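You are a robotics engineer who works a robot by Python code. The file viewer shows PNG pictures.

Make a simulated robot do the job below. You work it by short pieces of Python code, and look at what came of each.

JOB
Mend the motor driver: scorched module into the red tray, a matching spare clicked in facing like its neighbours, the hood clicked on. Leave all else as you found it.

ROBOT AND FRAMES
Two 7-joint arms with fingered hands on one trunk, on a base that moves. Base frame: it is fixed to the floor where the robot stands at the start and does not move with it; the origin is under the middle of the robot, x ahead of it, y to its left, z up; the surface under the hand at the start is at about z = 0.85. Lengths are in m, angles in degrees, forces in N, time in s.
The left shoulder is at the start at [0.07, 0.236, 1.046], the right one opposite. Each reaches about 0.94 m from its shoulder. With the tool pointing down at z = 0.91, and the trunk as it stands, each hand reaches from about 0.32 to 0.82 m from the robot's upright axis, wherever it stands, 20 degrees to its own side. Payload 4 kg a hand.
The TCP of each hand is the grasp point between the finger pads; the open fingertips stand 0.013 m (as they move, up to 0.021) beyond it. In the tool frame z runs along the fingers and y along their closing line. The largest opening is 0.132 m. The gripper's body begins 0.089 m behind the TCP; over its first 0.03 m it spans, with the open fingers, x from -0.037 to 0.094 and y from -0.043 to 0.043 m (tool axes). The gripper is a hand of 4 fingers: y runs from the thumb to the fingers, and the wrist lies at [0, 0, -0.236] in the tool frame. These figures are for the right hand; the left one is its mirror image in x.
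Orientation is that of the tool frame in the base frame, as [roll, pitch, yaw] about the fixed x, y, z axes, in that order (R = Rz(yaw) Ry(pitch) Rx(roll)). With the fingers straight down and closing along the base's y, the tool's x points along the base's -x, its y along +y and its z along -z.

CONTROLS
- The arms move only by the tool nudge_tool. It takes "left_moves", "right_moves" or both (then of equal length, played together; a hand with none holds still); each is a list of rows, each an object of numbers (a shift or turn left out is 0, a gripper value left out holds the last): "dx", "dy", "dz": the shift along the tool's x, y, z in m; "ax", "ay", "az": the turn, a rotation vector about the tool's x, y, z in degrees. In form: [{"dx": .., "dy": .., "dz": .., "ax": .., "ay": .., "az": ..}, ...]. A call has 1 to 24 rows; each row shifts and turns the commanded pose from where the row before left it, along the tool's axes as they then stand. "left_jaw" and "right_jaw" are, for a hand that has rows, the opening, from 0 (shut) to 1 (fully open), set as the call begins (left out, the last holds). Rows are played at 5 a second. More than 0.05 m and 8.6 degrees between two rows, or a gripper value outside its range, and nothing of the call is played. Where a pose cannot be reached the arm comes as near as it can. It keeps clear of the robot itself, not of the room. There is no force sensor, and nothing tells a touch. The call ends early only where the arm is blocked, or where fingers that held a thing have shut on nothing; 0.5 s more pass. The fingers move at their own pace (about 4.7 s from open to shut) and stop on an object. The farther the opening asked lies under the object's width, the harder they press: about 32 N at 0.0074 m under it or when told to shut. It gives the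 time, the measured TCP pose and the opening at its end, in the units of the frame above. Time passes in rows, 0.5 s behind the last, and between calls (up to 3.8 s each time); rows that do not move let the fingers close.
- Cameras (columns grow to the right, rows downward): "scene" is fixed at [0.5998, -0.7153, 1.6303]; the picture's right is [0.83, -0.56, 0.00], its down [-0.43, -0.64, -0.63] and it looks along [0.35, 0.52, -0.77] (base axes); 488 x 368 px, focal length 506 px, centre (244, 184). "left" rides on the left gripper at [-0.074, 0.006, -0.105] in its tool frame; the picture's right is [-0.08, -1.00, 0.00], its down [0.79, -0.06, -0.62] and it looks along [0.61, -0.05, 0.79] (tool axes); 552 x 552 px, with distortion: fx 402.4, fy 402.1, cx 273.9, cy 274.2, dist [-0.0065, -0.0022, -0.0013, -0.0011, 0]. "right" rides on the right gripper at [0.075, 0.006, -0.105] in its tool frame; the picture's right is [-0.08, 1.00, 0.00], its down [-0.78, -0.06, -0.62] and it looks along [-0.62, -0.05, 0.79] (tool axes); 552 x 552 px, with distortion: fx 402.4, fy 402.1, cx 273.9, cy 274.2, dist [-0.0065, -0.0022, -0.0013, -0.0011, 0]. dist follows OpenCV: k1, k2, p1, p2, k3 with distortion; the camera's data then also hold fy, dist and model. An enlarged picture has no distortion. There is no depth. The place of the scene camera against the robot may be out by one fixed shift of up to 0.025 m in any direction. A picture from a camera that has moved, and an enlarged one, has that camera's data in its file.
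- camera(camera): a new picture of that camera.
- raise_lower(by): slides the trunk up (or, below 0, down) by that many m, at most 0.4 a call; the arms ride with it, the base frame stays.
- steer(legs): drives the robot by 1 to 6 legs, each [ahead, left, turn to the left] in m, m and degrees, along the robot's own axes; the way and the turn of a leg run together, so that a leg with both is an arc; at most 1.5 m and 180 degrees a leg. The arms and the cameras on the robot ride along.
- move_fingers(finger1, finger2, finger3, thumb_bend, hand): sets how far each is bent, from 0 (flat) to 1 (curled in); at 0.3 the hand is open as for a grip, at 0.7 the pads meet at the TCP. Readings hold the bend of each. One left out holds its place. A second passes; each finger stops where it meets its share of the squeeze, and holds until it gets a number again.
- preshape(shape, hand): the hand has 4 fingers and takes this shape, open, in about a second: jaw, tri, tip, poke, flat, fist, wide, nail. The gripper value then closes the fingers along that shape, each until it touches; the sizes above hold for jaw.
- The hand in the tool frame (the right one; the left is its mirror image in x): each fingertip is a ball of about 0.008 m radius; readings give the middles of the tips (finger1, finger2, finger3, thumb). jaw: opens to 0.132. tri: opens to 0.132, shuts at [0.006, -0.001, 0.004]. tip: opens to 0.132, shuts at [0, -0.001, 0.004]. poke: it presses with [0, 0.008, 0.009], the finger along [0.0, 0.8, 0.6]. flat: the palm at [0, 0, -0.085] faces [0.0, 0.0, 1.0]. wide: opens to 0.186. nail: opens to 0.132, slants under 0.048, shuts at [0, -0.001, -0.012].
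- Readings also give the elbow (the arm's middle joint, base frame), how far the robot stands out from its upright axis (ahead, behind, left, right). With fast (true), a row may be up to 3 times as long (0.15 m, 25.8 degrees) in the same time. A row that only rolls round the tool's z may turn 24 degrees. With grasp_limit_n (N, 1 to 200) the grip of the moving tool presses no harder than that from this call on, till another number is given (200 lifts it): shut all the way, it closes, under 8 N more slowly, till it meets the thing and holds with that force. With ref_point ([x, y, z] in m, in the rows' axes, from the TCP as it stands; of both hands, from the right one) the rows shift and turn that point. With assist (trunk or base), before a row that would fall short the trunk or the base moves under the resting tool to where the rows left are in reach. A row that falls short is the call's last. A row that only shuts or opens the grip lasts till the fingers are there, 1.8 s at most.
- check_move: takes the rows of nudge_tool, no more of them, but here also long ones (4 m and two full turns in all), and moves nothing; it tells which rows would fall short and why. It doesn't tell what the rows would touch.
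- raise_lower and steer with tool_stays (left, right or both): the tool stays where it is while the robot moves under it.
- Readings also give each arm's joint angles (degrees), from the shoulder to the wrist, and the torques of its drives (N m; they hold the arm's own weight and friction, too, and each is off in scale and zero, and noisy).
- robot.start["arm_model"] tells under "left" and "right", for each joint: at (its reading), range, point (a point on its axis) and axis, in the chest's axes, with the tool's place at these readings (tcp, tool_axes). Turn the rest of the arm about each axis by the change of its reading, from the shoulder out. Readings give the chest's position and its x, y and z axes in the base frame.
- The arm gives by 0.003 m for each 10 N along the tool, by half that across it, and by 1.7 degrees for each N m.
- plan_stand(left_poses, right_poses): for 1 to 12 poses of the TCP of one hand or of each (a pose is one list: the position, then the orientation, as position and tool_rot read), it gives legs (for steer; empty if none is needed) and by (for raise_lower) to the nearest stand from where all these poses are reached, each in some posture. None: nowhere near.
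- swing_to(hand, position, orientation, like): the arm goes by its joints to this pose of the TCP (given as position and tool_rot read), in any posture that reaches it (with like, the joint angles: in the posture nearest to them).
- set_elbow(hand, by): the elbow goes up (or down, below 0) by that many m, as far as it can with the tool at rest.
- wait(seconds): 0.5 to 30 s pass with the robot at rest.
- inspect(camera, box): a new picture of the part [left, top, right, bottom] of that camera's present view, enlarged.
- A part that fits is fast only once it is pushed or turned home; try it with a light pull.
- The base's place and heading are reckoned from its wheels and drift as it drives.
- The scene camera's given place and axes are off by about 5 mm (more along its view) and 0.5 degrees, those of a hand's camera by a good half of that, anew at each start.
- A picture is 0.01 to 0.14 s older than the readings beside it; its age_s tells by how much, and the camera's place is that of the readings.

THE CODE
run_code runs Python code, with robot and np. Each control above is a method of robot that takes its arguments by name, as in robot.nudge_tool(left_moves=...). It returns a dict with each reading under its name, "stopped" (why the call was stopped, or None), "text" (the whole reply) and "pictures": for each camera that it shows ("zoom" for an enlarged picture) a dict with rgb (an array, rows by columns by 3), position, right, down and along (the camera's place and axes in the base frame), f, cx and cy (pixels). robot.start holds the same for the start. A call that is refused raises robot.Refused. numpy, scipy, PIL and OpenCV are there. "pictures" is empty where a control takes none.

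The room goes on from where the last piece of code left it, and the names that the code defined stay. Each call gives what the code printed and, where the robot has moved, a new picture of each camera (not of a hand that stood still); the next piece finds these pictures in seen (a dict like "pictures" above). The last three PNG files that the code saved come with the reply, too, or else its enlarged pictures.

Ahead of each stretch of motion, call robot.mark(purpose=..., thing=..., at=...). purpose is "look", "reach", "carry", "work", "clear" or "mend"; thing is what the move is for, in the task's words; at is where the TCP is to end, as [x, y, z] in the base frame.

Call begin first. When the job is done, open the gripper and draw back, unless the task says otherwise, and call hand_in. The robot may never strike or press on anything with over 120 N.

Request:
begin()

```text
The code runs in /workdir/runs/start0.
clock: 0.0
left_position: [0.516, 0.1696, 1.0148]
left_tool_rot: [180.0, -0.1, -179.9]
left_opening: 0.1319
left_shape: jaw
left_bend: [0.3, 0.3, 0.3, 0.3]
left_fingertips: [[-0.0218, 0.0741, 0.0048], [-0.0008, 0.0731, 0.0054], [0.023, 0.0738, 0.0055], [-0.0001, -0.0757, 0.0041]]
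left_joint angles: [144.3, 23.5, -122.1, 92.8, -83.7, 47.8, -122.4]
left_joint torques: [18.61, -0.75, 8.86, -7.15, 0.15, -0.12, -0.22]
left_elbow: [0.2756, 0.3514, 1.3046]
right_position: [0.6073, -0.2503, 1.028]
right_tool_rot: [180.0, -0.1, -180.0]
right_opening: 0.1319
right_shape: jaw
right_bend: [0.3, 0.3, 0.3, 0.3]
right_fingertips: [[0.0229, 0.0736, 0.0046], [-0.0001, 0.0736, 0.0048], [-0.0233, 0.0749, 0.0049], [0.0006, -0.0756, 0.0039]]
right_joint angles: [140.7, 12.9, -144.4, 64.8, -83.7, 59.1, 30.2]
right_joint torques: [19.99, -1.73, 3.64, -6.03, 0.11, 0.06, -0.15]
right_elbow: [0.3067, -0.2976, 1.2994]
trunk travel left (down, up): [-0.526, 0.414]
robot x, y, heading: [0.0014, 0.0033, 0.0]
stands out: [0.66, 0.288, 0.431, 0.376]
chest position: [0.0036, -0.0006, 1.0467]
chest axes: [[1.0, 0.0, -0.0037], [0.0, 1.0, 0.0], [0.0037, 0.0, 1.0]]
at 0 s; pictures: scene, right, left
```

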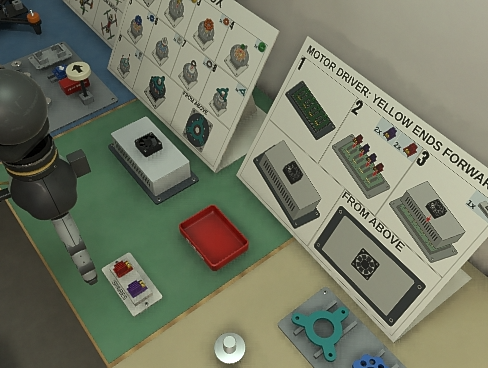

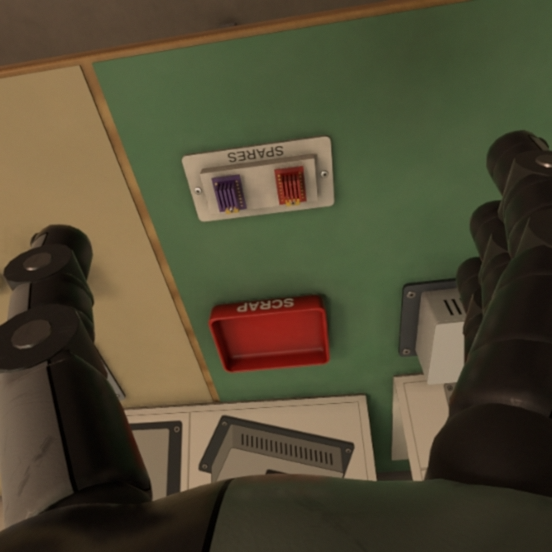

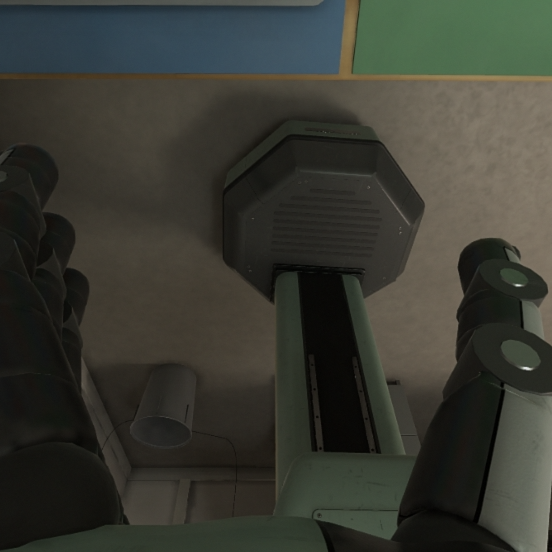

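```python
from PIL import Image
import cv2
print(robot.start.keys())
for k,v in robot.start['pictures'].items():
    print(k,{a:b for a,b in v.items() if a!='rgb'})
r=robot.inspect(camera='scene',box=[230,30,488,340])
r=robot.inspect(camera='scene',box=[95,105,215,215])
r=robot.inspect(camera='right',box=[170,110,350,250])
print(r['text'])
print(robot.start['arm_model'])
```

```text
dict_keys(['stopped', 'text', 'clock', 'left_position', 'left_tool_rot', 'left_opening', 'left_shape', 'left_bend', 'left_fingertips', 'left_joint angles', 'left_joint torques', 'left_elbow', 'right_position', 'right_tool_rot', 'right_opening', 'right_shape', 'right_bend', 'right_fingertips', 'right_joint angles', 'right_joint torques', 'right_elbow', 'trunk travel left (down, up)', 'robot x, y, heading', 'stands out', 'chest position', 'chest axes', 'pictures', 'arm_model'])
scene {'position': array([ 0.5998, -0.7153,  1.6303]), 'right': array([ 0.8293, -0.5589,  0.    ]), 'down': array([-0.4327, -0.642 , -0.6329]), 'along': array([ 0.3537,  0.5249, -0.7742]), 'f': 505.5, 'cx': 244.0, 'cy': 184.0, 'age_s': 0.078}
right {'position': array([ 0.5315, -0.2444,  1.1323]), 'right': array([ 7.680e-02,  9.971e-01, -8.000e-04]), 'down': array([ 0.7852, -0.06  ,  0.6164]), 'along': array([ 0.6146, -0.048 , -0.7874]), 'f': 402.4, 'cx': 273.9, 'cy': 274.2, 'fy': 402.1, 'dist': array([-0.0065, -0.0022, -0.0013, -0.0011,  0.    ]), 'model': 'radial', 'age_s': 0.047}
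left {'position': array([0.5897, 0.1739, 1.1209]), 'right': array([ 0.0801, -0.9968,  0.0011]), 'down': array([-0.7837, -0.0623,  0.618 ]), 'along': array([-0.6159, -0.0504, -0.7862]), 'f': 402.4, 'cx': 273.9, 'cy': 274.2, 'fy': 402.1, 'dist': array([-0.0065, -0.0022, -0.0013, -0.0011,  0.    ]), 'model': 'radial', 'age_s': 0.018}
3.07 times; it has an f, cx and cy of its own
{'left': {'at': [144.29, 23.52, -122.12, 92.8, -83.72, 47.76, -122.44], 'range': [[-66.0, 170.0], [-23.0, 147.0], [-147.0, 147.0], [2.0, 144.0], [-84.0, 84.0], [-115.0, 115.0], [-172.0, 172.0]], 'point': [[0.0661, 0.1623, 0.0005], [0.0661, 0.2355, 0.0005], [0.1216, 0.2771, 0.0783], [0.2708, 0.3498, 0.2588], [0.4572, 0.1383, 0.2625], [0.5066, 0.1695, 0.2101], [0.5069, 0.1695, 0.1551]], 'axis': [[0.0, -1.0, 0.0], [-0.8142, 0.0, 0.5806], [-0.5324, -0.3991, -0.7465], [0.5663, 0.4875, -0.6645], [-0.5625, -0.3606, -0.744], [-0.5368, 0.8437, -0.0031], [-0.0063, -0.0003, 1.0]], 'slides': [False, False, False, False, False, False, False], 'tcp': [0.508, 0.1696, -0.0263], 'tool_axes': [[-1.0, -0.0005, -0.0063], [-0.0005, 1.0, 0.0003], [0.0063, 0.0003, -1.0]]}, 'right': {'at': [140.72, 12.94, -144.39, 64.85, -83.74, 59.09, 30.17], 'range': [[-66.0, 170.0], [-23.0, 147.0], [-147.0, 147.0], [2.0, 144.0], [-84.0, 84.0], [-115.0, 115.0], [-172.0, 172.0]], 'point': [[0.0661, -0.1623, 0.0005], [0.0661, -0.2355, 0.0005], [0.1301, -0.2589, 0.0794], [0.3019, -0.2955, 0.2504], [0.5639, -0.1922, 0.2633], [0.5979, -0.2504, 0.2232], [0.5983, -0.2504, 0.1682]], 'axis': [[0.0, -1.0, 0.0], [0.7764, 0.0, -0.6303], [0.6143, -0.224, 0.7566], [-0.3373, 0.7923, 0.5084], [0.2528, -0.444, 0.8596], [0.8647, 0.5023, 0.0052], [0.0061, -0.0003, -1.0]], 'slides': [False, False, False, False, False, False, False], 'tcp': [0.5994, -0.2505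, -0.0132], 'tool_axes': [[-1.0, 0.0002, -0.0061], [0.0002, 1.0, -0.0003], [0.0061, -0.0003, -1.0]]}}
at 0 s; pictures: 002_zoom.png, 003_zoom.png, 004_zoom.png
```

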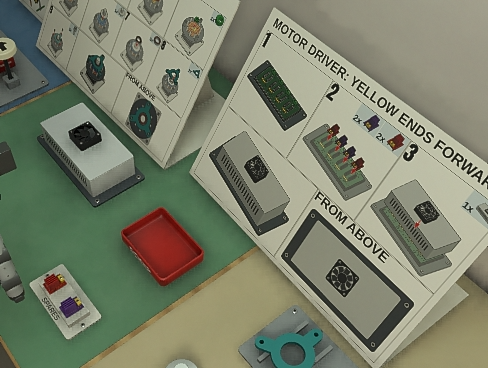

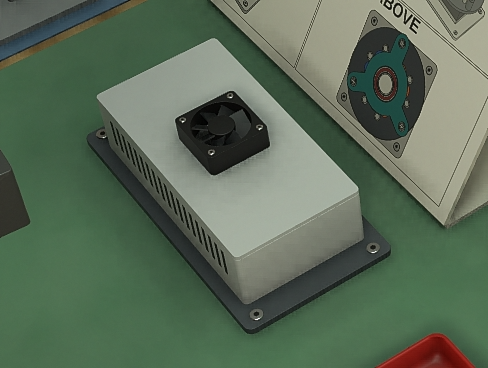

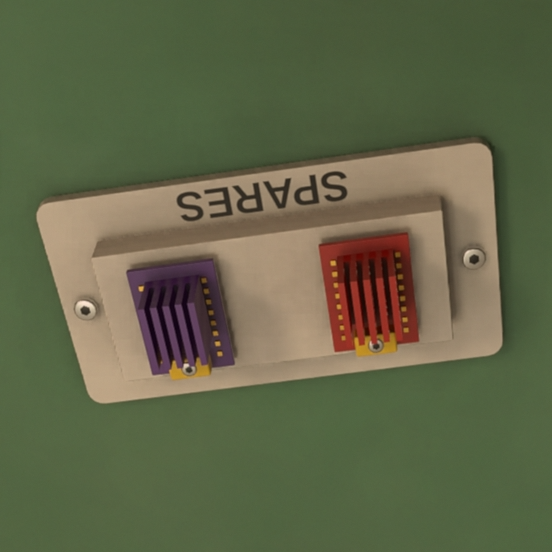

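```python
r=robot.inspect(camera='scene',box=[320,95,430,205])
r=robot.inspect(camera='scene',box=[378,165,488,275])
r=robot.inspect(camera='scene',box=[270,65,360,155])
```

```text
at 0 s; pictures: 005_zoom.png, 006_zoom.png, 007_zoom.png
```

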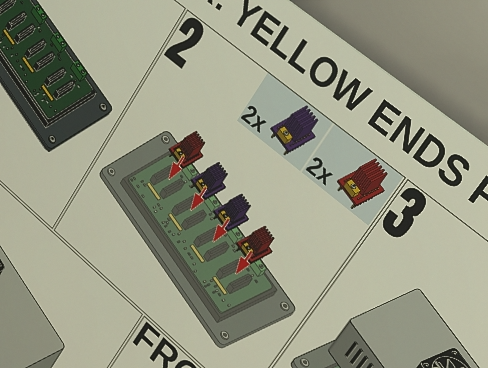

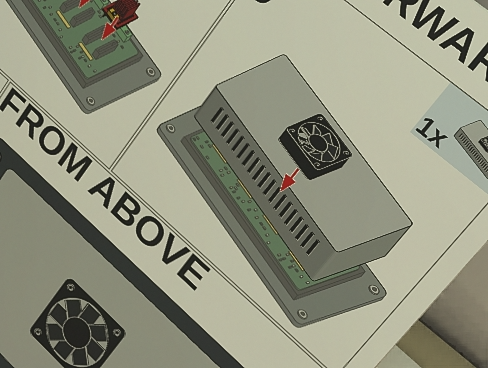

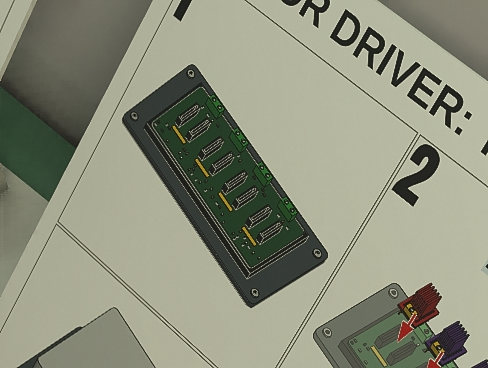

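```python
from scipy.spatial.transform import Rotation as Rot
def ray(p,u,v):
    f=p['f']; fy=p.get('fy',f)
    if p.get('dist') is not None:
        K=np.array([[f,0,p['cx']],[0,fy,p['cy']],[0,0,1]])
        x,y=cv2.undistortPoints(np.array([[[u,v]]],float),K,np.array(p['dist'],float))[0,0]
    else:
        x=(u-p['cx'])/f;y=(v-p['cy'])/fy
    d=np.array(p['along'])+x*np.array(p['right'])+y*np.array(p['down'])
    return np.array(p['position']),d/np.linalg.norm(d)
def onz(p,u,v,z):
    o,d=ray(p,u,v); return o+d*(z-o[2])/d[2]
def proj(p,X):
    X=np.array(X)-p['position']; z=X@p['along']
    x=X@p['right']/z;y=X@p['down']/z
    if p.get('dist') is not None:
        k1,k2,p1,p2,k3=p['dist'];r2=x*x+y*y;k=1+k1*r2+k2*r2*r2
        x,y=x*k+2*p1*x*y+p2*(r2+2*x*x),y*k+p1*(r2+2*y*y)+2*p2*x*y
    return np.array([p['cx']+p['f']*x,p['cy']+p.get('fy',p['f'])*y])
def tri(*obs):
    A=np.zeros((3,3));b=np.zeros(3);R=[]
    for p,u,v in obs:
        o,d=ray(p,u,v);M=np.eye(3)-np.outer(d,d);A+=M;b+=M@o;R.append((o,M))
    X=np.linalg.solve(A,b)
    return X,[float(np.linalg.norm(M@(X-o))) for o,M in R]
def zoom(cam,box):
    return robot.inspect(camera=cam,box=box)['pictures']['zoom']
def save(p,name,s=2,pts=None):
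    im=np.ascontiguousarray(p['rgb']).astype(np.uint8)
    im=cv2.resize(im,None,fx=s,fy=s,interpolation=cv2.INTER_CUBIC)
    if pts is not None:
        for X in pts:
            u,v=proj(p,X); cv2.drawMarker(im,(int(round((u+.5)*s-.5)),int(round((v+.5)*s-.5))),(0,255,255),cv2.MARKER_CROSS,9,1)
    Image.fromarray(im).save(name)
np.set_printoptions(precision=4,suppress=True)
S0=robot.start['pictures']['scene'];R0=robot.start['pictures']['right']
zS_hood=zoom('scene',[95,105,215,215]); zS_sp=zoom('scene',[95,245,175,320]); zR_sp=zoom('right',[170,110,350,250]); zR_hood=zoom('right',[370,270,490,390])
save(zS_hood,'a.png');save(zS_sp,'b.png');save(zR_hood,'c.png')
print({a:b for a,b in zS_hood.items() if a!='rgb'})
```

```text
{'position': array([ 0.5998, -0.7153,  1.6303]), 'right': array([ 0.8293, -0.5589,  0.    ]), 'down': array([-0.4327, -0.642 , -0.6329]), 'along': array([ 0.3537,  0.5249, -0.7742]), 'f': 1691.2, 'cx': 541.7, 'cy': 264.3, 'age_s': 0.078}
at 0 s; pictures: a.png, b.png, c.png
```

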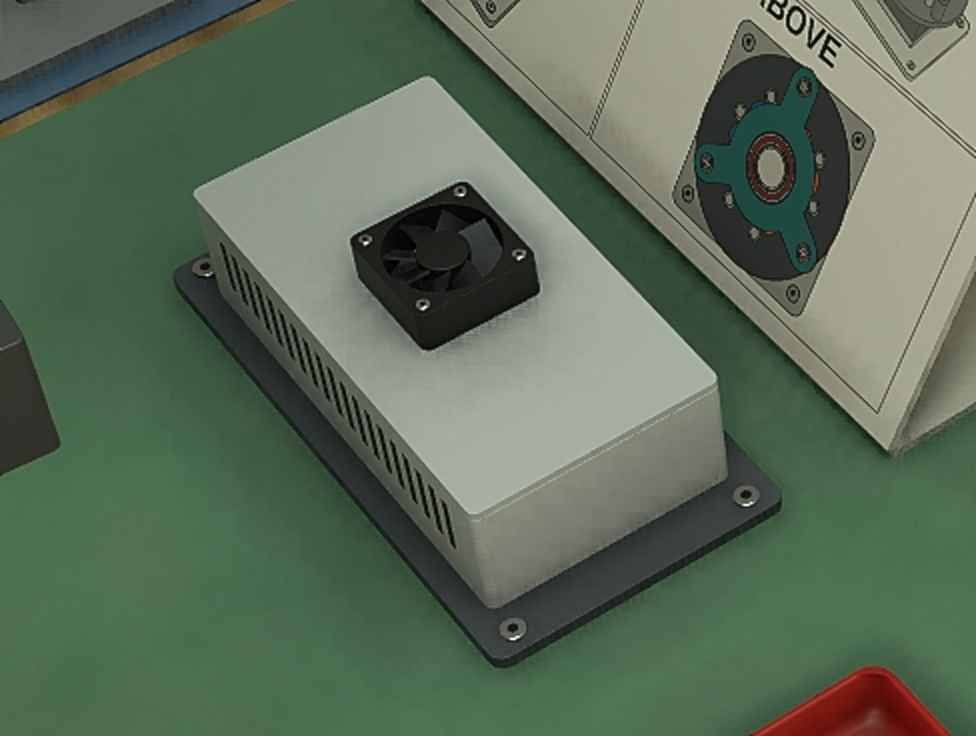

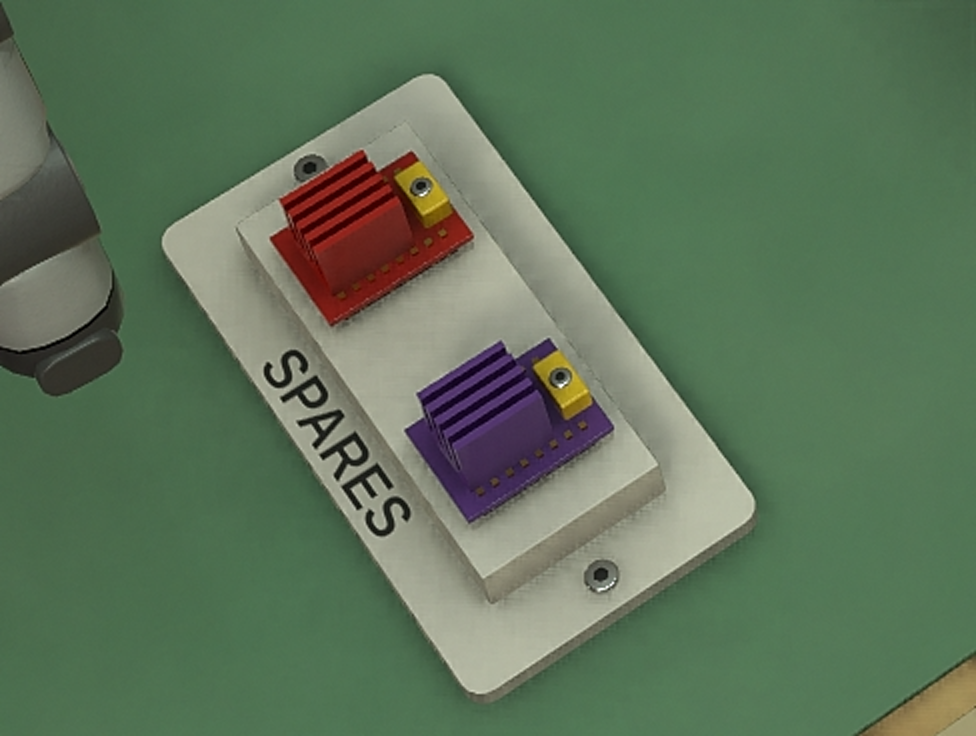

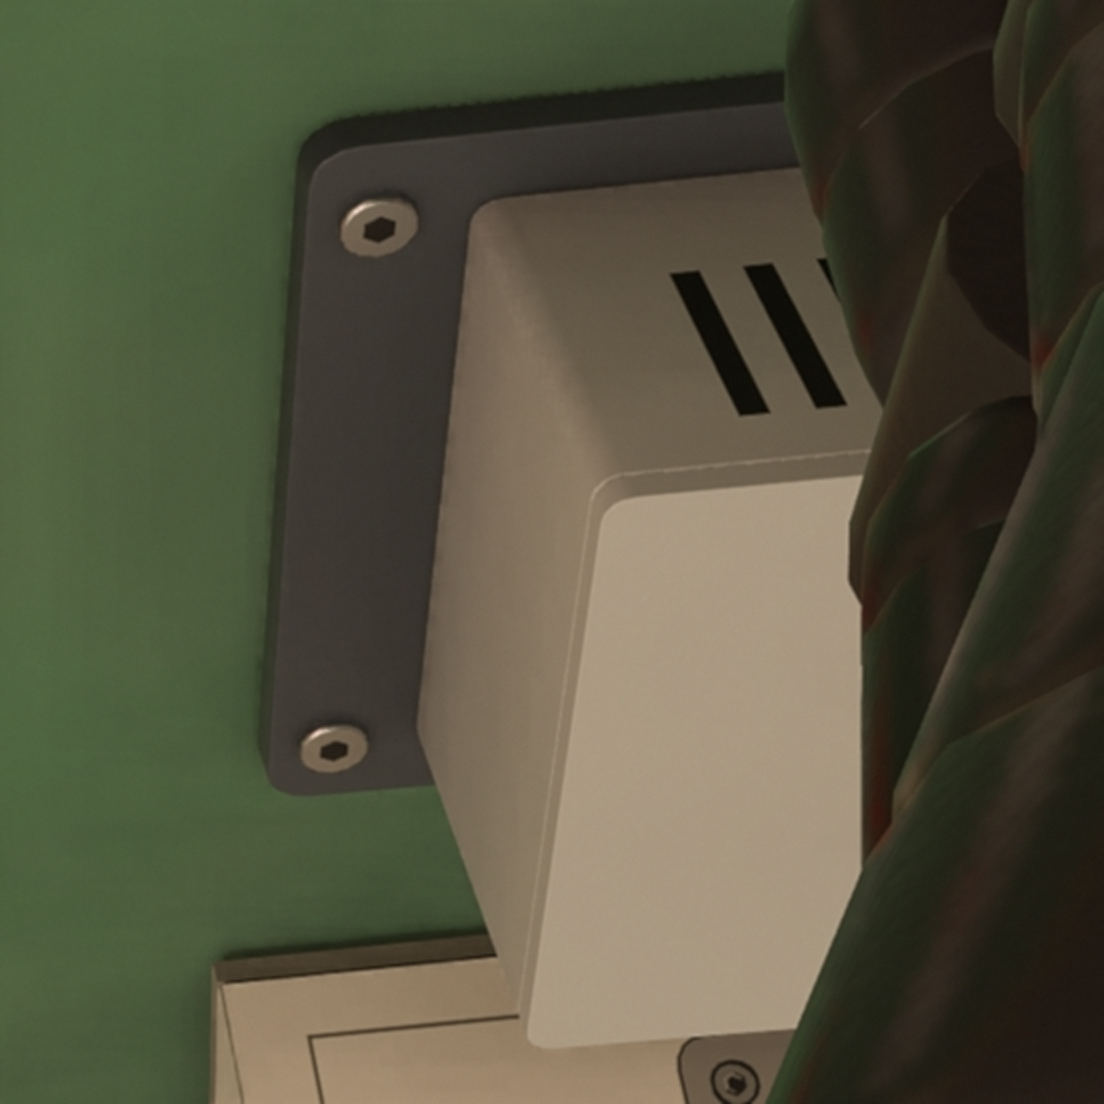

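```python
h=lambda u,v:((u+.5)/2-.5,(v+.5)/2-.5)
pairs={
'screw near':((zS_hood,*h(512,628)),(zR_hood,*h(379,229))),
'screw far':((zS_hood,*h(746,495)),(zR_hood,*h(334,750))),
'hood top near':((zS_hood,*h(473,515)),(zR_hood,*h(604,499))),
'hood top far':((zS_hood,*h(719,381)),(zR_hood,*h(526,1050))),
'sp screw+y':((zS_sp,*h(309,167)),(zR_sp,474,259)),
'sp screw-y':((zS_sp,*h(601,575)),(zR_sp,85,310)),
'red pot':((zS_sp,*h(421,186)),(zR_sp,376,346)),
'pur pot':((zS_sp,*h(560,377)),(zR_sp,189,370)),
'red corner':((zS_sp,*h(331,322)),(zR_sp,319,246)),
'pur corner':((zS_sp,*h(470,519)),(zR_sp,126,271)),
}
for k,v in pairs.items(): print(k,*tri(*v))
for z in (0.85,0.855):
    print(z,onz(zR_hood,*h(379,229),z),onz(zR_hood,*h(334,750),z),onz(zR_sp,474,259,z),onz(zR_sp,85,310,z))
    print(z,onz(zS_hood,*h(512,628),z),onz(zS_hood,*h(746,495),z),onz(zS_sp,*h(309,167),z),onz(zS_sp,*h(601,575),z),onz(zS_hood,*h(204,267),z))
save(S0,'a.png',3)
```

```text
screw near [ 0.7948 -0.1291  0.847 ] [0.006323403879419266, 0.0063234038794194964]
screw far [ 0.8776 -0.123   0.846 ] [0.00626911641956244, 0.006269116419562621]
hood top near [ 0.7949 -0.1178  0.8869] [0.0066164001916766925, 0.00661640019167665]
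hood top far [ 0.8786 -0.1128  0.8879] [0.005968246915093827, 0.005968246915093799]
sp screw+y [ 0.6651 -0.2136  0.8517] [0.005666886862581618, 0.005666886862581739]
sp screw-y [ 0.6723 -0.3119  0.8493] [0.00535023488274235, 0.005350234882742328]
red pot [ 0.6783 -0.2387  0.8678] [0.005710314936101744, 0.005710314936101771]
pur pot [ 0.6816 -0.285   0.8672] [0.005503193787695285, 0.005503193787695412]
red corner [ 0.6539 -0.251   0.8633] [0.005559258861448118, 0.005559258861448182]
pur corner [ 0.6572 -0.2971  0.8621] [0.005558566694159716, 0.005558566694159741]
0.85 [ 0.7861 -0.136   0.85  ] [ 0.8661 -0.1306  0.85  ] [ 0.6605 -0.2165  0.85  ] [ 0.6667 -0.3136  0.85  ]
0.85 [ 0.7975 -0.1241  0.85  ] [ 0.8795 -0.1185  0.85  ] [ 0.6698 -0.2082  0.85  ] [ 0.677  -0.3091  0.85  ] [0.7843 0.0595 0.85  ]
0.855 [ 0.7816 -0.1379  0.855 ] [ 0.8602 -0.1326  0.855 ] [ 0.6582 -0.217   0.855 ] [ 0.6643 -0.3124  0.855 ]
0.855 [ 0.7962 -0.1279  0.855 ] [ 0.8777 -0.1224  0.855 ] [ 0.6693 -0.2114  0.855 ] [ 0.6765 -0.3117  0.855 ] [0.7832 0.0545 0.855 ]
at 0 s; pictures: a.png
```

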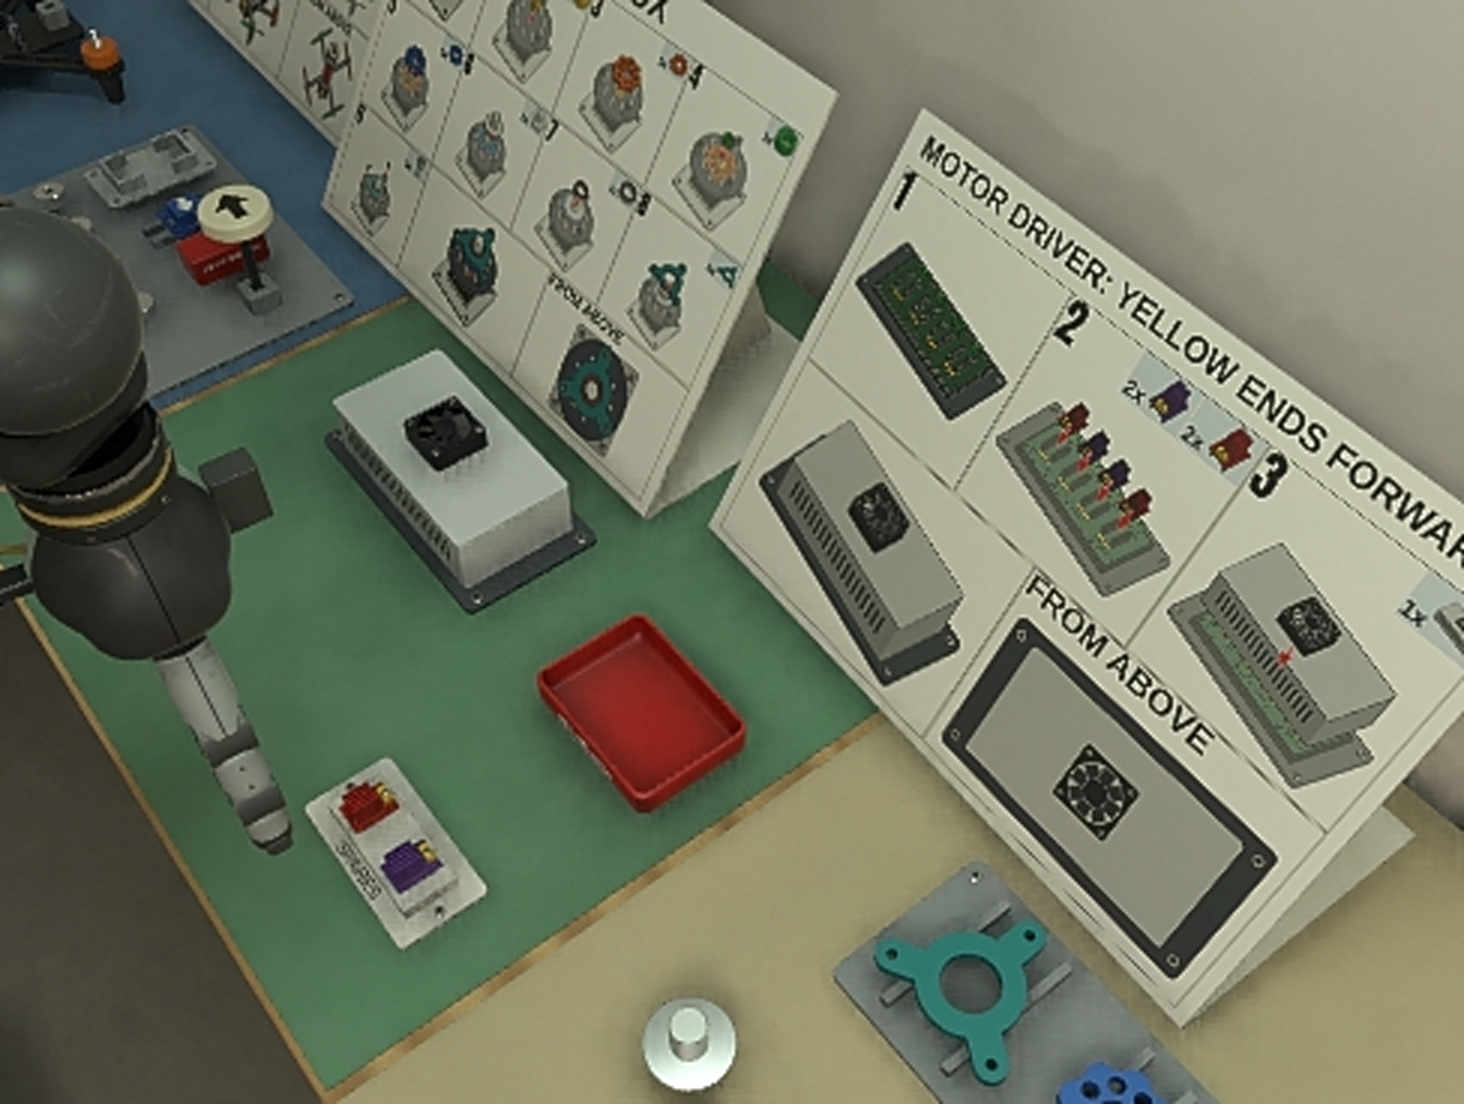

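```python
from scipy.optimize import least_squares
AM=robot.start['arm_model']
def fk(hand,q):
    m=AM[hand];R=np.eye(3);t=np.zeros(3);pts=[]
    for i in range(7):
        p=np.array(m['point'][i]);a=np.array(m['axis'][i]);a=a/np.linalg.norm(a)
        pts.append(R@p+t)
        Ri=Rot.from_rotvec(a*np.radians(q[i]-m['at'][i])).as_matrix()
        t=t+R@(p-Ri@p);R=R@Ri
    return R@np.array(m['tcp'])+t,R@np.array(m['tool_axes']).T,pts
def Rdown(yaw): return Rot.from_euler('xyz',[180,0,yaw],degrees=True).as_matrix()
def ik(hand,p,R,q0,w=0.003):
    rg=np.array(AM[hand]['range']);mid=rg.mean(1);hw=(rg[:,1]-rg[:,0])/2
    def f(q):
        pp,RR,_=fk(hand,q)
        return np.r_[pp-p,0.3*Rot.from_matrix(RR@R.T).as_rotvec(),w*((q-mid)/hw)**3]
    s=least_squares(f,np.clip(q0,rg[:,0]+.1,rg[:,1]-.1),bounds=(rg[:,0],rg[:,1]))
    return s.x,np.linalg.norm(s.fun[:6])
# scene camera shift against the right hand camera
def res(x):
    out=[]
    for k,(a,b) in pairs.items():
        p=dict(a[0]);p['position']=p['position']+x
        X,e=tri((p,a[1],a[2]),b);out.append(e[0])
        if 'screw' in k: out.append(0.3*(X[2]-0.8545))
    return out
s=least_squares(res,[-.01,0,0]);print(s.x,s.fun);sh0=s.x
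def shifted(p,d):
    p=dict(p);p['position']=p['position']+d;return p
for k,(a,b) in pairs.items(): print(k,*tri((shifted(a[0],sh0),a[1],a[2]),b))
t3=lambda u,v:((u+.5)/3-.5,(v+.5)/3-.5)
Ss=shifted(S0,sh0)
print('mast base',onz(Ss,*t3(258,295),0.86));
for z in(0.9,0.92,0.94): print(z,onz(Ss,*t3(235,208),z))
print('board foot',onz(Ss,*t3(647,518),0.85),onz(Ss,*t3(323,207),0.85),onz(Ss,*t3(710,525),0.85))
for z in(1.0,1.05,1.1): print('board top',z,onz(Ss,*t3(837,92),z))
print('tray',[onz(Ss,*t3(*uv),0.87) for uv in [(535,680),(638,612),(750,728),(643,803)]])
print('edge',onz(Ss,*t3(20,600),0.85),onz(Ss,*t3(322,1095),0.85))
for fw in (0.15,0.2):
  for up in (0,0.15,0.25):
    c=np.array([0.0036+fw,0,1.0467+up]);print('---',fw,up)
    for hand,p,yaw,j7 in [('left',[.815,-.042,.878],-86,-30),('left',[.70,.2,1.0],-86,-30),('right',[.815,.01,.88],184,30),('right',[.815,-.09,.88],184,30),('right',[.66,-.265,.88],4,-150),('right',[.66,-.265,.88],94,120),('right',[.815,-.04,.88],-86,-60)]:
        q0=np.array(AM[hand]['at']);q0[6]=j7
        q,e=ik(hand,np.array(p)-c,Rdown(yaw),q0);print(hand,p,yaw,np.round(q),round(e,4),fk(hand,q)[2][3]+c)
```

```text
[-0.0082  0.0121 -0.0286] [ 0.      0.0005  0.      0.0005  0.0004  0.0002  0.0001 -0.0003  0.0001
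 -0.0007  0.0001  0.0001  0.0001  0.0003]
screw near [ 0.7805 -0.1384  0.8562] [1.674814406471107e-05, 1.6748144064908535e-05]
screw far [ 0.8588 -0.133   0.8561] [1.7469729189283938e-05, 1.7469729189311185e-05]
hood top near [ 0.7797 -0.1285  0.8956] [0.00036196033291271187, 0.0003619603329125864]
hood top far [ 0.8591 -0.1239  0.8969] [0.0001669904263642006, 0.0001669904263643366]
sp screw+y [ 0.6588 -0.2169  0.8536] [9.216129811158414e-05, 9.216129811166883e-05]
sp screw-y [ 0.6657 -0.313   0.8521] [5.407641176674396e-05, 5.4076411766857904e-05]
red pot [ 0.6713 -0.2417  0.8703] [8.766021705489943e-05, 8.766021705489428e-05]
pur pot [ 0.6746 -0.2868  0.8698] [7.938229193780284e-05, 7.938229193778153e-05]
red corner [ 0.648  -0.2534  0.8645] [6.780411156499226e-05, 6.780411156496887e-05]
pur corner [ 0.6512 -0.2986  0.8639] [0.0002915372415322979, 0.0002915372415323096]
mast base [0.7781 0.1972 0.86  ]
0.9 [0.7918 0.2482 0.9   ]
0.92 [0.7861 0.2211 0.92  ]
0.94 [0.7804 0.194  0.94  ]
board foot [ 0.905  -0.1377  0.85  ] [0.864  0.2785 0.85  ] [ 0.9358 -0.1657  0.85  ]
board top 1.0 [1.1522 0.0018 1.    ]
board top 1.05 [ 1.1057 -0.0568  1.05  ]
board top 1.1 [ 1.0591 -0.1154  1.1   ]
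tray [array([ 0.7766, -0.2219,  0.87  ]), array([ 0.8526, -0.2132,  0.87  ]), array([ 0.862 , -0.3193,  0.87  ]), array([ 0.7858, -0.3266,  0.87  ])]
edge [0.5446 0.0238 0.85  ] [ 0.5723 -0.3674  0.85  ]
--- 0.15 0
left [0.815, -0.042, 0.878] -86 [ 117.  -21. -147.   38.  -61.   67.  -21.] 0.0051 [0.5148 0.0928 1.1666]
left [0.7, 0.2, 1.0] -86 [ 147.   19. -137.   89.  -71.   53.  -31.] 0.0 [0.4227 0.3303 1.3146]
right [0.815, 0.01, 0.88] 184 [ 120.  -17. -147.   45.  -56.   65.   63.] 0.0002 [ 0.517  -0.1186  1.1871]
right [0.815, -0.09, 0.88] 184 [ 121.   -2. -139.   56.  -66.   53.   51.] 0.0001 [ 0.5276 -0.2027  1.2077]
right [0.66, -0.265, 0.88] 4 [ 137.   39. -132.  107.  -72.   31. -125.] 0.0 [ 0.4272 -0.4363  1.2428]
right [0.66, -0.265, 0.88] 94 [ 136.   40. -130.  107.  -74.   30.  145.] 0.0 [ 0.4297 -0.4398  1.2365]
right [0.815, -0.04, 0.88] -86 [ 121.   -9. -142.   51.  -62.   58.  -33.] 0.0001 [ 0.5242 -0.1608  1.2001]
--- 0.15 0.15
left [0.815, -0.042, 0.878] -86 [ 102.  -20. -146.   37.  -54.   52.  -16.] 0.0003 [0.5376 0.0979 1.2382]
left [0.7, 0.2, 1.0] -86 [ 128.   29. -128.   98.  -68.   30.  -22.] 0.0 [0.4792 0.3818 1.3787]
right [0.815, 0.01, 0.88] 184 [ 102.  -15. -137.   41.  -62.   45.   58.] 0.0002 [ 0.548  -0.1274  1.2442]
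right [0.815, -0.09, 0.88] 184 [ 103.    3. -127.   55.  -67.   32.   50.] 0.0001 [ 0.5625 -0.2258  1.2607]
right [0.66, -0.265, 0.88] 4 [ 114.   44. -125.  107.  -68.   11. -124.] 0.0 [ 0.4726 -0.457   1.29  ]
right [0.66, -0.265, 0.88] 94 [ 112.   45. -122.  107.  -70.   10.  145.] 0.0 [ 0.4726 -0.4605  1.2811]
right [0.815, -0.04, 0.88] -86 [ 102.   -5. -129.   48.  -66.   36.  -37.] 0.0001 [ 0.5593 -0.1792  1.2533]
--- 0.15 0.25
left [0.815, -0.042, 0.878] -86 [  86.  -23. -147.   24.  -55.   47.  -22.] 0.006 [0.531  0.0845 1.2525]
left [0.7, 0.2, 1.0] -86 [ 114.   31. -124.   98.  -66.   17.  -22.] 0.0 [0.51   0.3936 1.4086]
right [0.815, 0.01, 0.88] 184 [  90.  -18. -144.   32.  -54.   44.   60.] 0.0003 [ 0.5448 -0.1118  1.2712]
right [0.815, -0.09, 0.88] 184 [  90.    1. -122.   44.  -67.   22.   44.] 0.0001 [ 0.5673 -0.2127  1.2798]
right [0.66, -0.265, 0.88] 4 [  97.   44. -119.  101.  -65.    0. -128.] 0.0 [ 0.4896 -0.4558  1.3135]
right [0.66, -0.265, 0.88] 94 [  93.   45. -115.  100.  -68.   -1.  140.] 0.0 [ 0.4865 -0.4601  1.3009]
right [0.815, -0.04, 0.88] -86 [  89.   -8. -128.   36.  -64.   30.  -42.] 0.0001 [ 0.5596 -0.1609  1.2744]
--- 0.2 0
left [0.815, -0.042, 0.878] -86 [ 123.  -13. -133.   58.  -62.   54.  -14.] 0.0001 [0.5599 0.135  1.2126]
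left [0.7, 0.2, 1.0] -86 [ 151.   26. -133.  101.  -72.   50.  -24.] 0.0 [0.445  0.3657 1.3192]
right [0.815, 0.01, 0.88] 184 [ 124.   -8. -131.   63.  -64.   50.   66.] 0.0001 [ 0.564  -0.1658  1.2208]
right [0.815, -0.09, 0.88] 184 [ 126.    7. -130.   74.  -66.   43.   60.] 0.0 [ 0.5636 -0.2524  1.2342]
right [0.66, -0.265, 0.88] 4 [ 141.   45. -130.  118.  -74.   29. -119.] 0.0 [ 0.4512 -0.464   1.2382]
right [0.66, -0.265, 0.88] 94 [ 140.   46. -128.  118.  -75.   29.  151.] 0.0 [ 0.4531 -0.4663  1.2336]
right [0.815, -0.04, 0.88] -86 [ 125.   -0. -130.   69.  -65.   46.  -27.] 0.0001 [ 0.566  -0.2112  1.2296]
--- 0.2 0.15
left [0.815, -0.042, 0.878] -86 [ 104.  -10. -125.   56.  -66.   32.  -17.] 0.0001 [0.6012 0.1485 1.2622]
left [0.7, 0.2, 1.0] -86 [ 131.   34. -126.  110.  -69.   28.  -15.] 0.0 [0.5087 0.4094 1.3825]
right [0.815, 0.01, 0.88] 184 [ 105.   -5. -123.   62.  -66.   29.   64.] 0.0001 [ 0.6064 -0.1814  1.2703]
right [0.815, -0.09, 0.88] 184 [ 107.   10. -123.   74.  -65.   24.   60.] 0.0 [ 0.606  -0.2714  1.2823]
right [0.66, -0.265, 0.88] 4 [ 115.   49. -124.  118.  -69.    8. -119.] 0.0 [ 0.5008 -0.4807  1.2872]
right [0.66, -0.265, 0.88] 94 [ 113.   50. -122.  118.  -71.    7.  151.] 0.0 [ 0.5007 -0.4832  1.2804]
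right [0.815, -0.04, 0.88] -86 [ 106.    3. -123.   69.  -65.   26.  -27.] 0.0 [ 0.6089 -0.2284  1.2782]
--- 0.2 0.25
left [0.815, -0.042, 0.878] -86 [  89.  -12. -122.   44.  -67.   22.  -25.] 0.0001 [0.6033 0.1351 1.2787]
left [0.7, 0.2, 1.0] -86 [ 116.   36. -123.  110.  -67.   14.  -15.] 0.0 [0.5436 0.4181 1.4126]
right [0.815, 0.01, 0.88] 184 [  91.   -6. -119.   52.  -67.   18.   57.] 0.0001 [ 0.6125 -0.1723  1.2865]
right [0.815, -0.09, 0.88] 184 [  93.   10. -119.   66.  -65.   14.   55.] 0.0 [ 0.6171 -0.267   1.2998]
right [0.66, -0.265, 0.88] 4 [  96.   49. -119.  111.  -66.   -4. -124.] 0.0 [ 0.5186 -0.4795  1.3099]
right [0.66, -0.265, 0.88] 94 [  93.   50. -115.  111.  -68.   -5.  146.] 0.0 [ 0.5159 -0.4826  1.2999]
right [0.815, -0.04, 0.88] -86 [  92.    2. -119.   60.  -66.   16.  -33.] 0.0 [ 0.6182 -0.2224  1.2949]
at 0 s; pictures: none, as the robot has not moved
```

```python
L0=robot.start['pictures']['left']
print('base front',onz(L0,330,122,0.05),onz(L0,330,140,0.2),'edge',onz(L0,330,78,0.85),onz(L0,540,78,0.85))
robot.mark(purpose='reach',thing='hood',at=[0.726,0.13,1.015])
st=robot.steer(legs=[[0.21,-0.04,0]])
print(st['text'])
```

```text
base front [ 0.2662 -0.0004  0.05  ] [0.2712 0.0173 0.2   ] edge [0.5343 0.1342 0.85  ] [0.5452 0.0037 0.85  ]
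clock: 2.5
left_position: [0.725, 0.1314, 1.0157]
left_tool_rot: [180.0, 0.0, -179.7]
left_opening: 0.1319
left_shape: jaw
left_bend: [0.3, 0.3, 0.3, 0.3]
left_fingertips: [[-0.0218, 0.0741, 0.0048], [-0.0008, 0.0731, 0.0054], [0.023, 0.0738, 0.0055], [-0.0001, -0.0757, 0.0041]]
left_joint angles: [144.3, 23.5, -122.1, 92.8, -83.8, 47.8, -122.5]
left_joint torques: [18.21, -1.27, 8.94, -6.38, 0.31, -0.3, -0.2]
left_elbow: [0.4846, 0.3124, 1.3049]
right_position: [0.8181, -0.2863, 1.0295]
right_tool_rot: [180.0, -0.2, -179.8]
right_opening: 0.1319
right_shape: jaw
right_bend: [0.3, 0.3, 0.3, 0.3]
right_fingertips: [[0.0229, 0.0736, 0.0046], [-0.0001, 0.0736, 0.0048], [-0.0233, 0.0749, 0.0049], [0.0006, -0.0756, 0.0039]]
right_joint angles: [140.7, 12.9, -144.4, 64.8, -83.8, 59.2, 30.1]
right_joint torques: [20.0, -1.44, 3.91, -5.8, 0.1, -0.05, -0.1]
right_elbow: [0.5178, -0.333, 1.2954]
trunk travel left (down, up): [-0.526, 0.414]
robot x, y, heading: [0.2074, -0.0368, 0.2]
stands out: [0.66, 0.288, 0.431, 0.376]
chest position: [0.2144, -0.0387, 1.0468]
chest axes: [[1.0, 0.0037, -0.0035], [-0.0037, 1.0, 0.0001], [0.0035, 0.0, 1.0]]
at 2 s; pictures: scene, right, left
```

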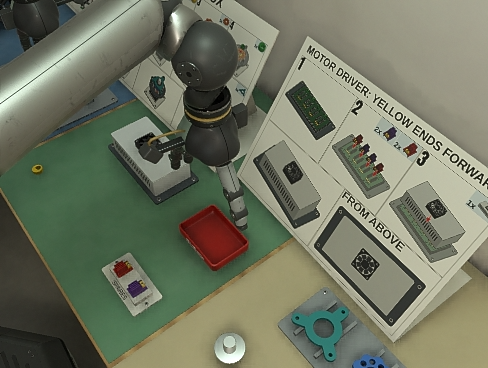

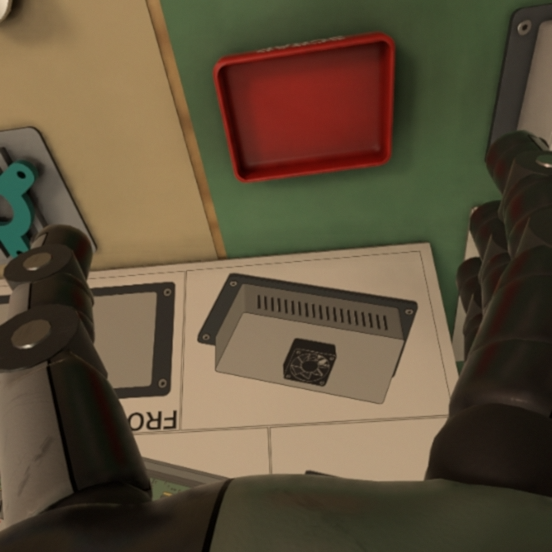

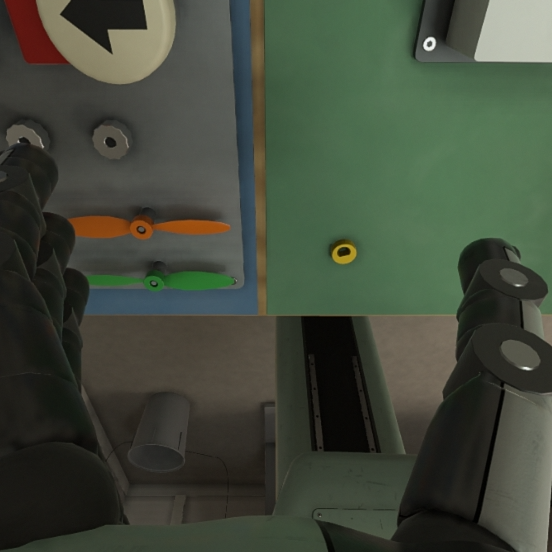

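```python
P1=dict(seen)
zL1=zoom('left',[400,0,520,120]); zR1=zoom('right',[452,0,552,100]); zS1=zoom('scene',[130,130,260,240])
zR1t=zoom('right',[200,10,410,220])
save(zL1,'a.png');save(zR1,'b.png');save(zS1,'c.png')
```

```text
at 2 s; pictures: a.png, b.png, c.png
```

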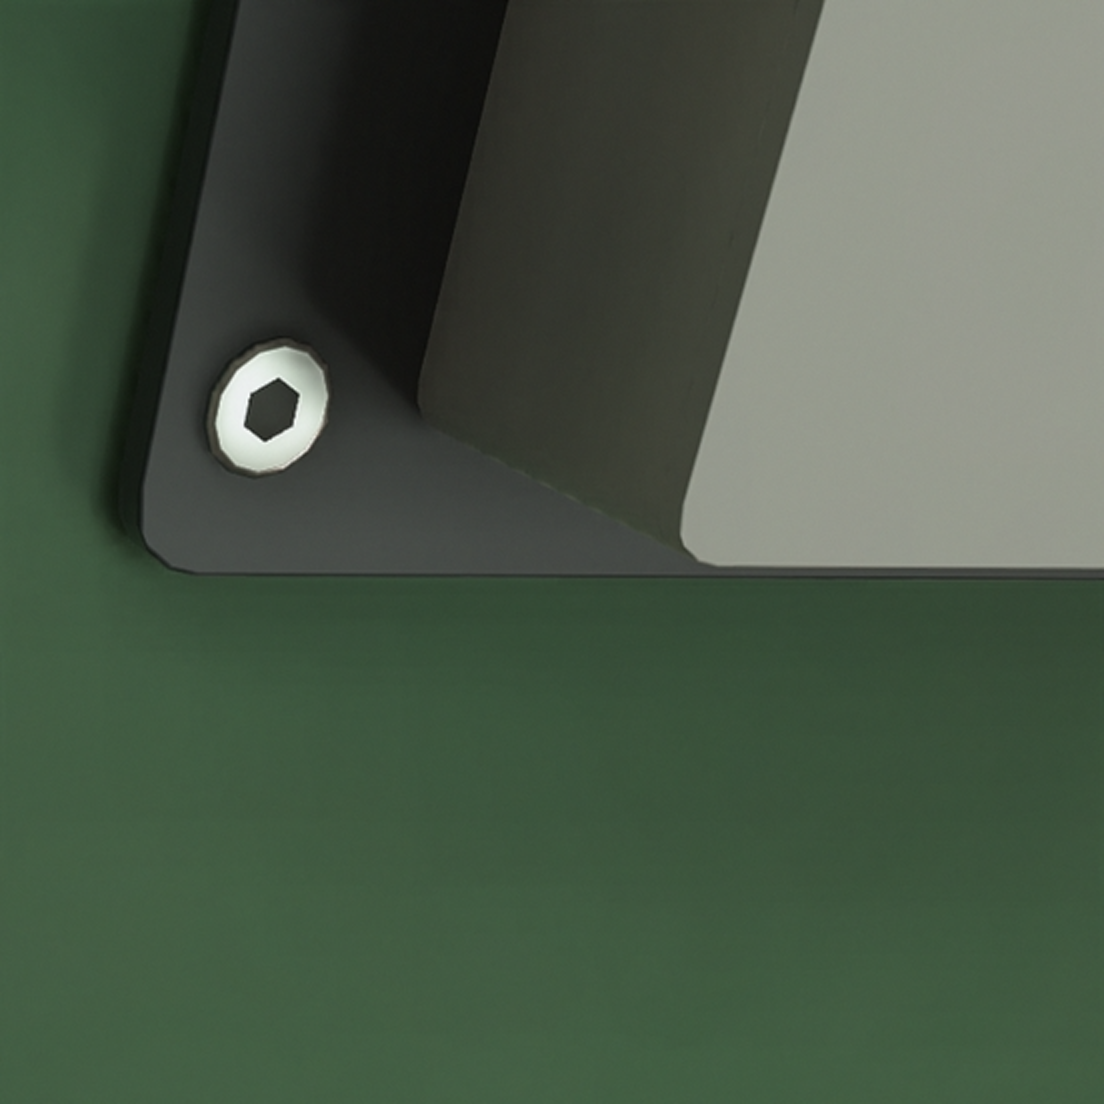

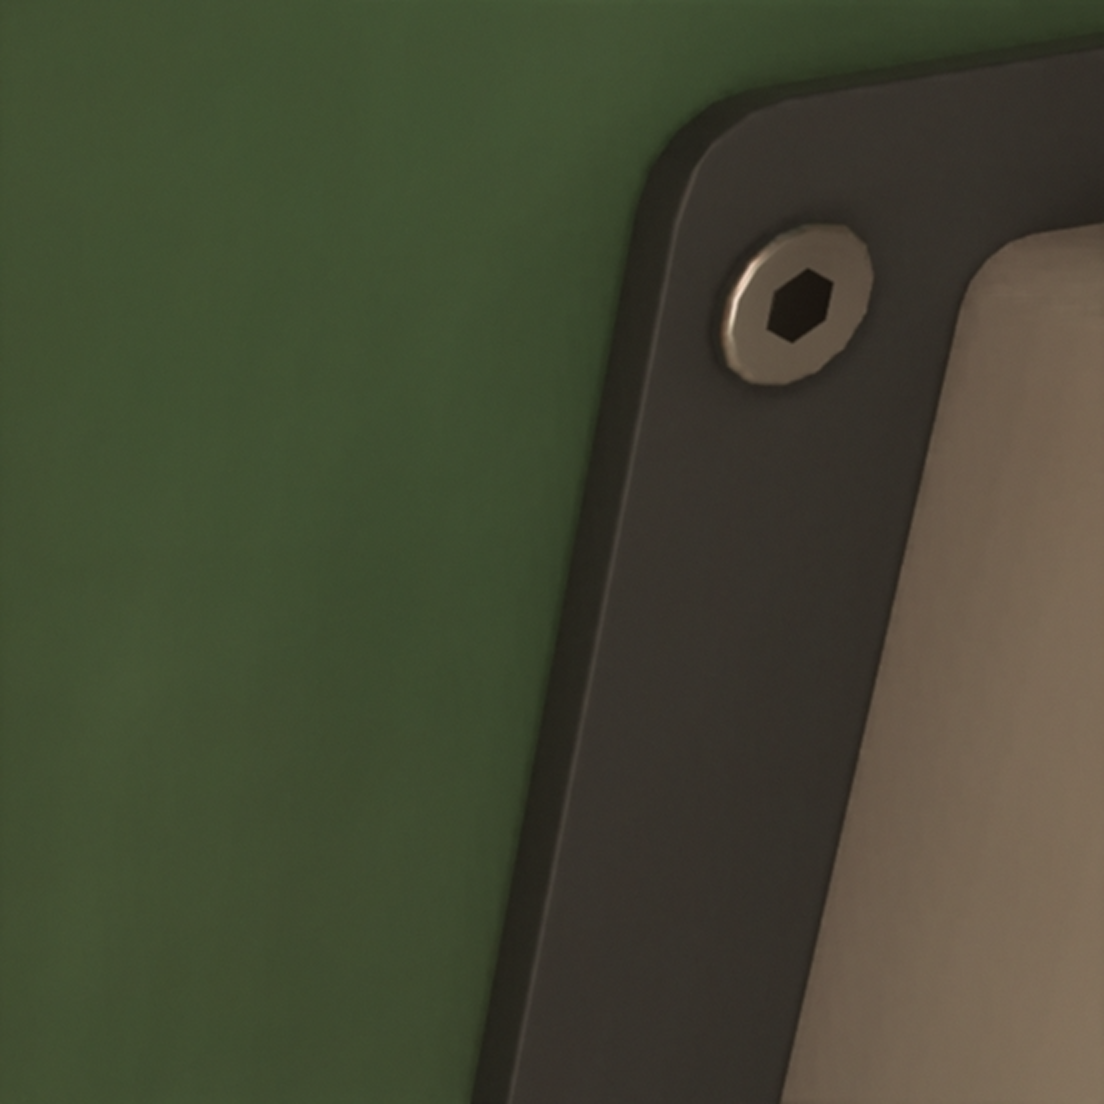

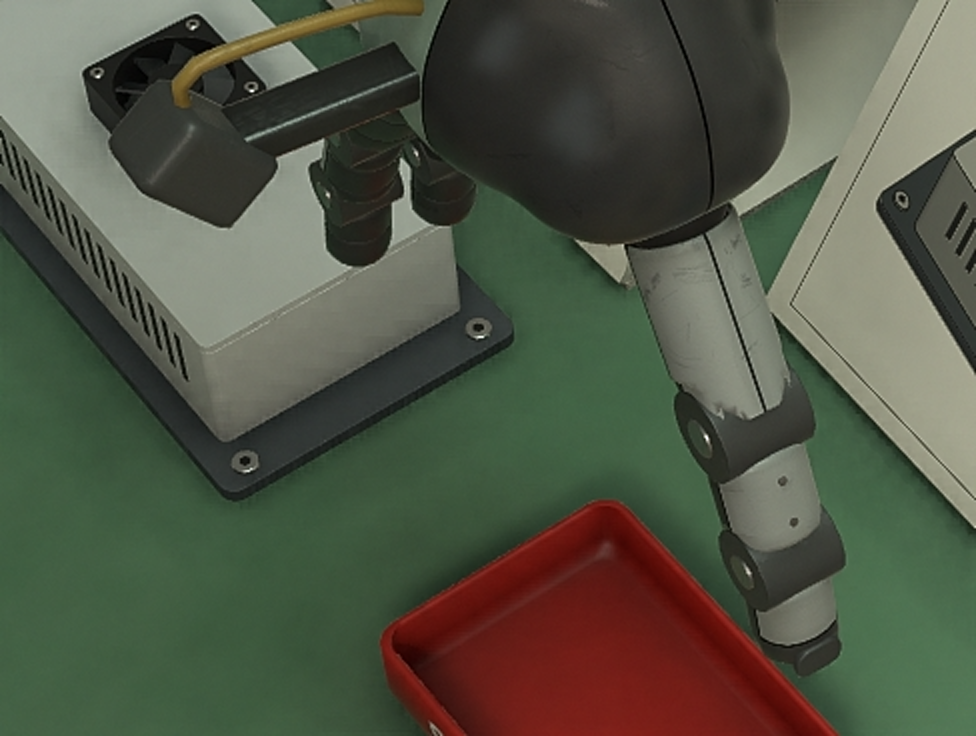

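```python
print('near screw R0-R1',tri((zR_hood,*h(379,229)),(zR1,*h(800,305))))
for z in(0.852,0.856):
    a=onz(zL1,*h(272,409),z);b=onz(zR1,*h(800,305),z);print(z,a,b,np.linalg.norm(a-b),np.degrees(np.arctan2(b[0]-a[0],a[1]-b[1])))
print('L hood corner',onz(zL1,*h(670,567),0.896))
zz=shifted(zS_hood,sh0)
C=np.array([onz(zz,*h(*uv),0.896) for uv in[(473,517),(721,381),(429,73),(190,191)]]);print(C,C.mean(0),np.linalg.norm(C-np.roll(C,1,0),axis=1))
print([onz(zz,*h(*uv),0.856) for uv in[(512,628),(746,495),(204,267)]])
print('fan',[onz(zz,*h(*uv),0.91) for uv in[(365,240),(461,190),(519,255),(423,304)]])
a=onz(P1['left'],100,314,0.85);b=onz(P1['left'],450,316,0.85);print('edge yaw',np.degrees(np.arctan2(b[0]-a[0],a[1]-b[1])))
def pose(s,hand): return np.array(s[hand+'_position']),Rot.from_euler('xyz',s[hand+'_tool_rot'],degrees=True).as_matrix()
CMD={hd:pose(st,hd) for hd in('left','right')}
def rows_from(p0,R0,poses):
    rows=[]
    for p,R in poses:
        d=R0.T@(p-p0);a=np.degrees(Rot.from_matrix(R0.T@R).as_rotvec())
        rows.append(dict(dx=float(d[0]),dy=float(d[1]),dz=float(d[2]),ax=float(a[0]),ay=float(a[1]),az=float(a[2])));p0,R0=p,R
    return rows
def path(hand,pts,R1=None,n=None,step=0.025,rotvec=None,ease=True):
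    """smooth path through pts (rounded corners); turn spread along it"""
    p0,R0=CMD[hand]
    if R1 is None:R1=R0
    P=np.array([p0]+[np.array(p,float) for p in pts])
    for _ in range(3):
        if len(P)>2:
            Q=[P[0]]
            for i in range(len(P)-1):
                if i>0:Q.append(.75*P[i]+.25*P[i+1])
                if i<len(P)-2:Q.append(.25*P[i]+.75*P[i+1])
            P=np.array(Q+[P[-1]])
    L=np.r_[0,np.cumsum(np.linalg.norm(np.diff(P,axis=0),axis=1))]
    rv=Rot.from_matrix(R1@R0.T).as_rotvec() if rotvec is None else np.array(rotvec)
    if n is None:n=int(max(1,np.ceil(L[-1]/step),np.ceil(np.degrees(np.linalg.norm(rv))/7)))
    out=[]
    for i in range(1,n+1):
        t=i/n;s=t-0.6*np.sin(2*np.pi*t)/(2*np.pi) if ease else t
        p=np.array([np.interp(s*L[-1],L,P[:,k]) for k in range(3)])
        out.append((p,Rot.from_rotvec(rv*t).as_matrix()@R0))
    return out
def chk(**kw):
    print(robot.check_move(**{hd+'_moves':rows_from(*CMD[hd],ps) for hd,ps in kw.items()})['text'])
def go(left=None,right=None,**kw):
    global st
    a={}
    for hd,ps in(('left',left),('right',right)):
        if ps:a[hd+'_moves']=rows_from(*CMD[hd],ps)
    st=robot.nudge_tool(**a,**kw)
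    for hd,ps in(('left',left),('right',right)):
        if ps:
            CMD[hd]=ps[-1]
            print(hd,'cmd',CMD[hd][0],Rot.from_matrix(CMD[hd][1]).as_euler('xyz',degrees=True))
            for k in('position','tool_rot','opening','bend','fingertips','joint angles','joint torques'):print('  ',k,st[hd+'_'+k])
    print('stopped',st['stopped'],'clock',st['clock'],'chest',st['chest position'])
    print([l for l in st['text'].split('\n') if not l.startswith(('left_','right_','clock','chest','stands','robot x','trunk'))])
    return st
ps=path('left',[[0.80,0.0,0.975]],Rdown(-86))
print(len(ps));chk(left=ps)
```

```text
near screw R0-R1 (array([ 0.7839, -0.1357,  0.8534]), [0.0016003821368108723, 0.0016003821368108483])
0.852 [0.7671 0.0426 0.852 ] [ 0.7845 -0.1331  0.852 ] 0.17657102429432686 5.656215044815247
0.856 [0.7676 0.044  0.856 ] [ 0.7839 -0.1352  0.856 ] 0.17996675759557754 5.2071926250340805
L hood corner [0.7666 0.0334 0.896 ]
[[ 0.7794 -0.129   0.896 ]
 [ 0.8598 -0.1237  0.896 ]
 [ 0.8492  0.0341  0.896 ]
 [ 0.7681  0.0281  0.896 ]] [ 0.8141 -0.0476  0.896 ] [0.1575 0.0805 0.1582 0.0814]
[array([ 0.7805, -0.1382,  0.856 ]), array([ 0.8589, -0.1329,  0.856 ]), array([0.768 , 0.0372, 0.856 ])]
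fan [array([ 0.7976, -0.0322,  0.91  ]), array([ 0.8294, -0.0296,  0.91  ]), array([ 0.8311, -0.0619,  0.91  ]), array([ 0.7999, -0.0637,  0.91  ])]
edge yaw 4.258670670707152
14
every row is in reach
left fingertips at the last pose, as now bent (base frame): [[0.723, 0.018, 0.97], [0.725, -0.005, 0.97], [0.727, -0.027, 0.97], [0.875, 0.006, 0.971]]
at 2 s; pictures: scene
```

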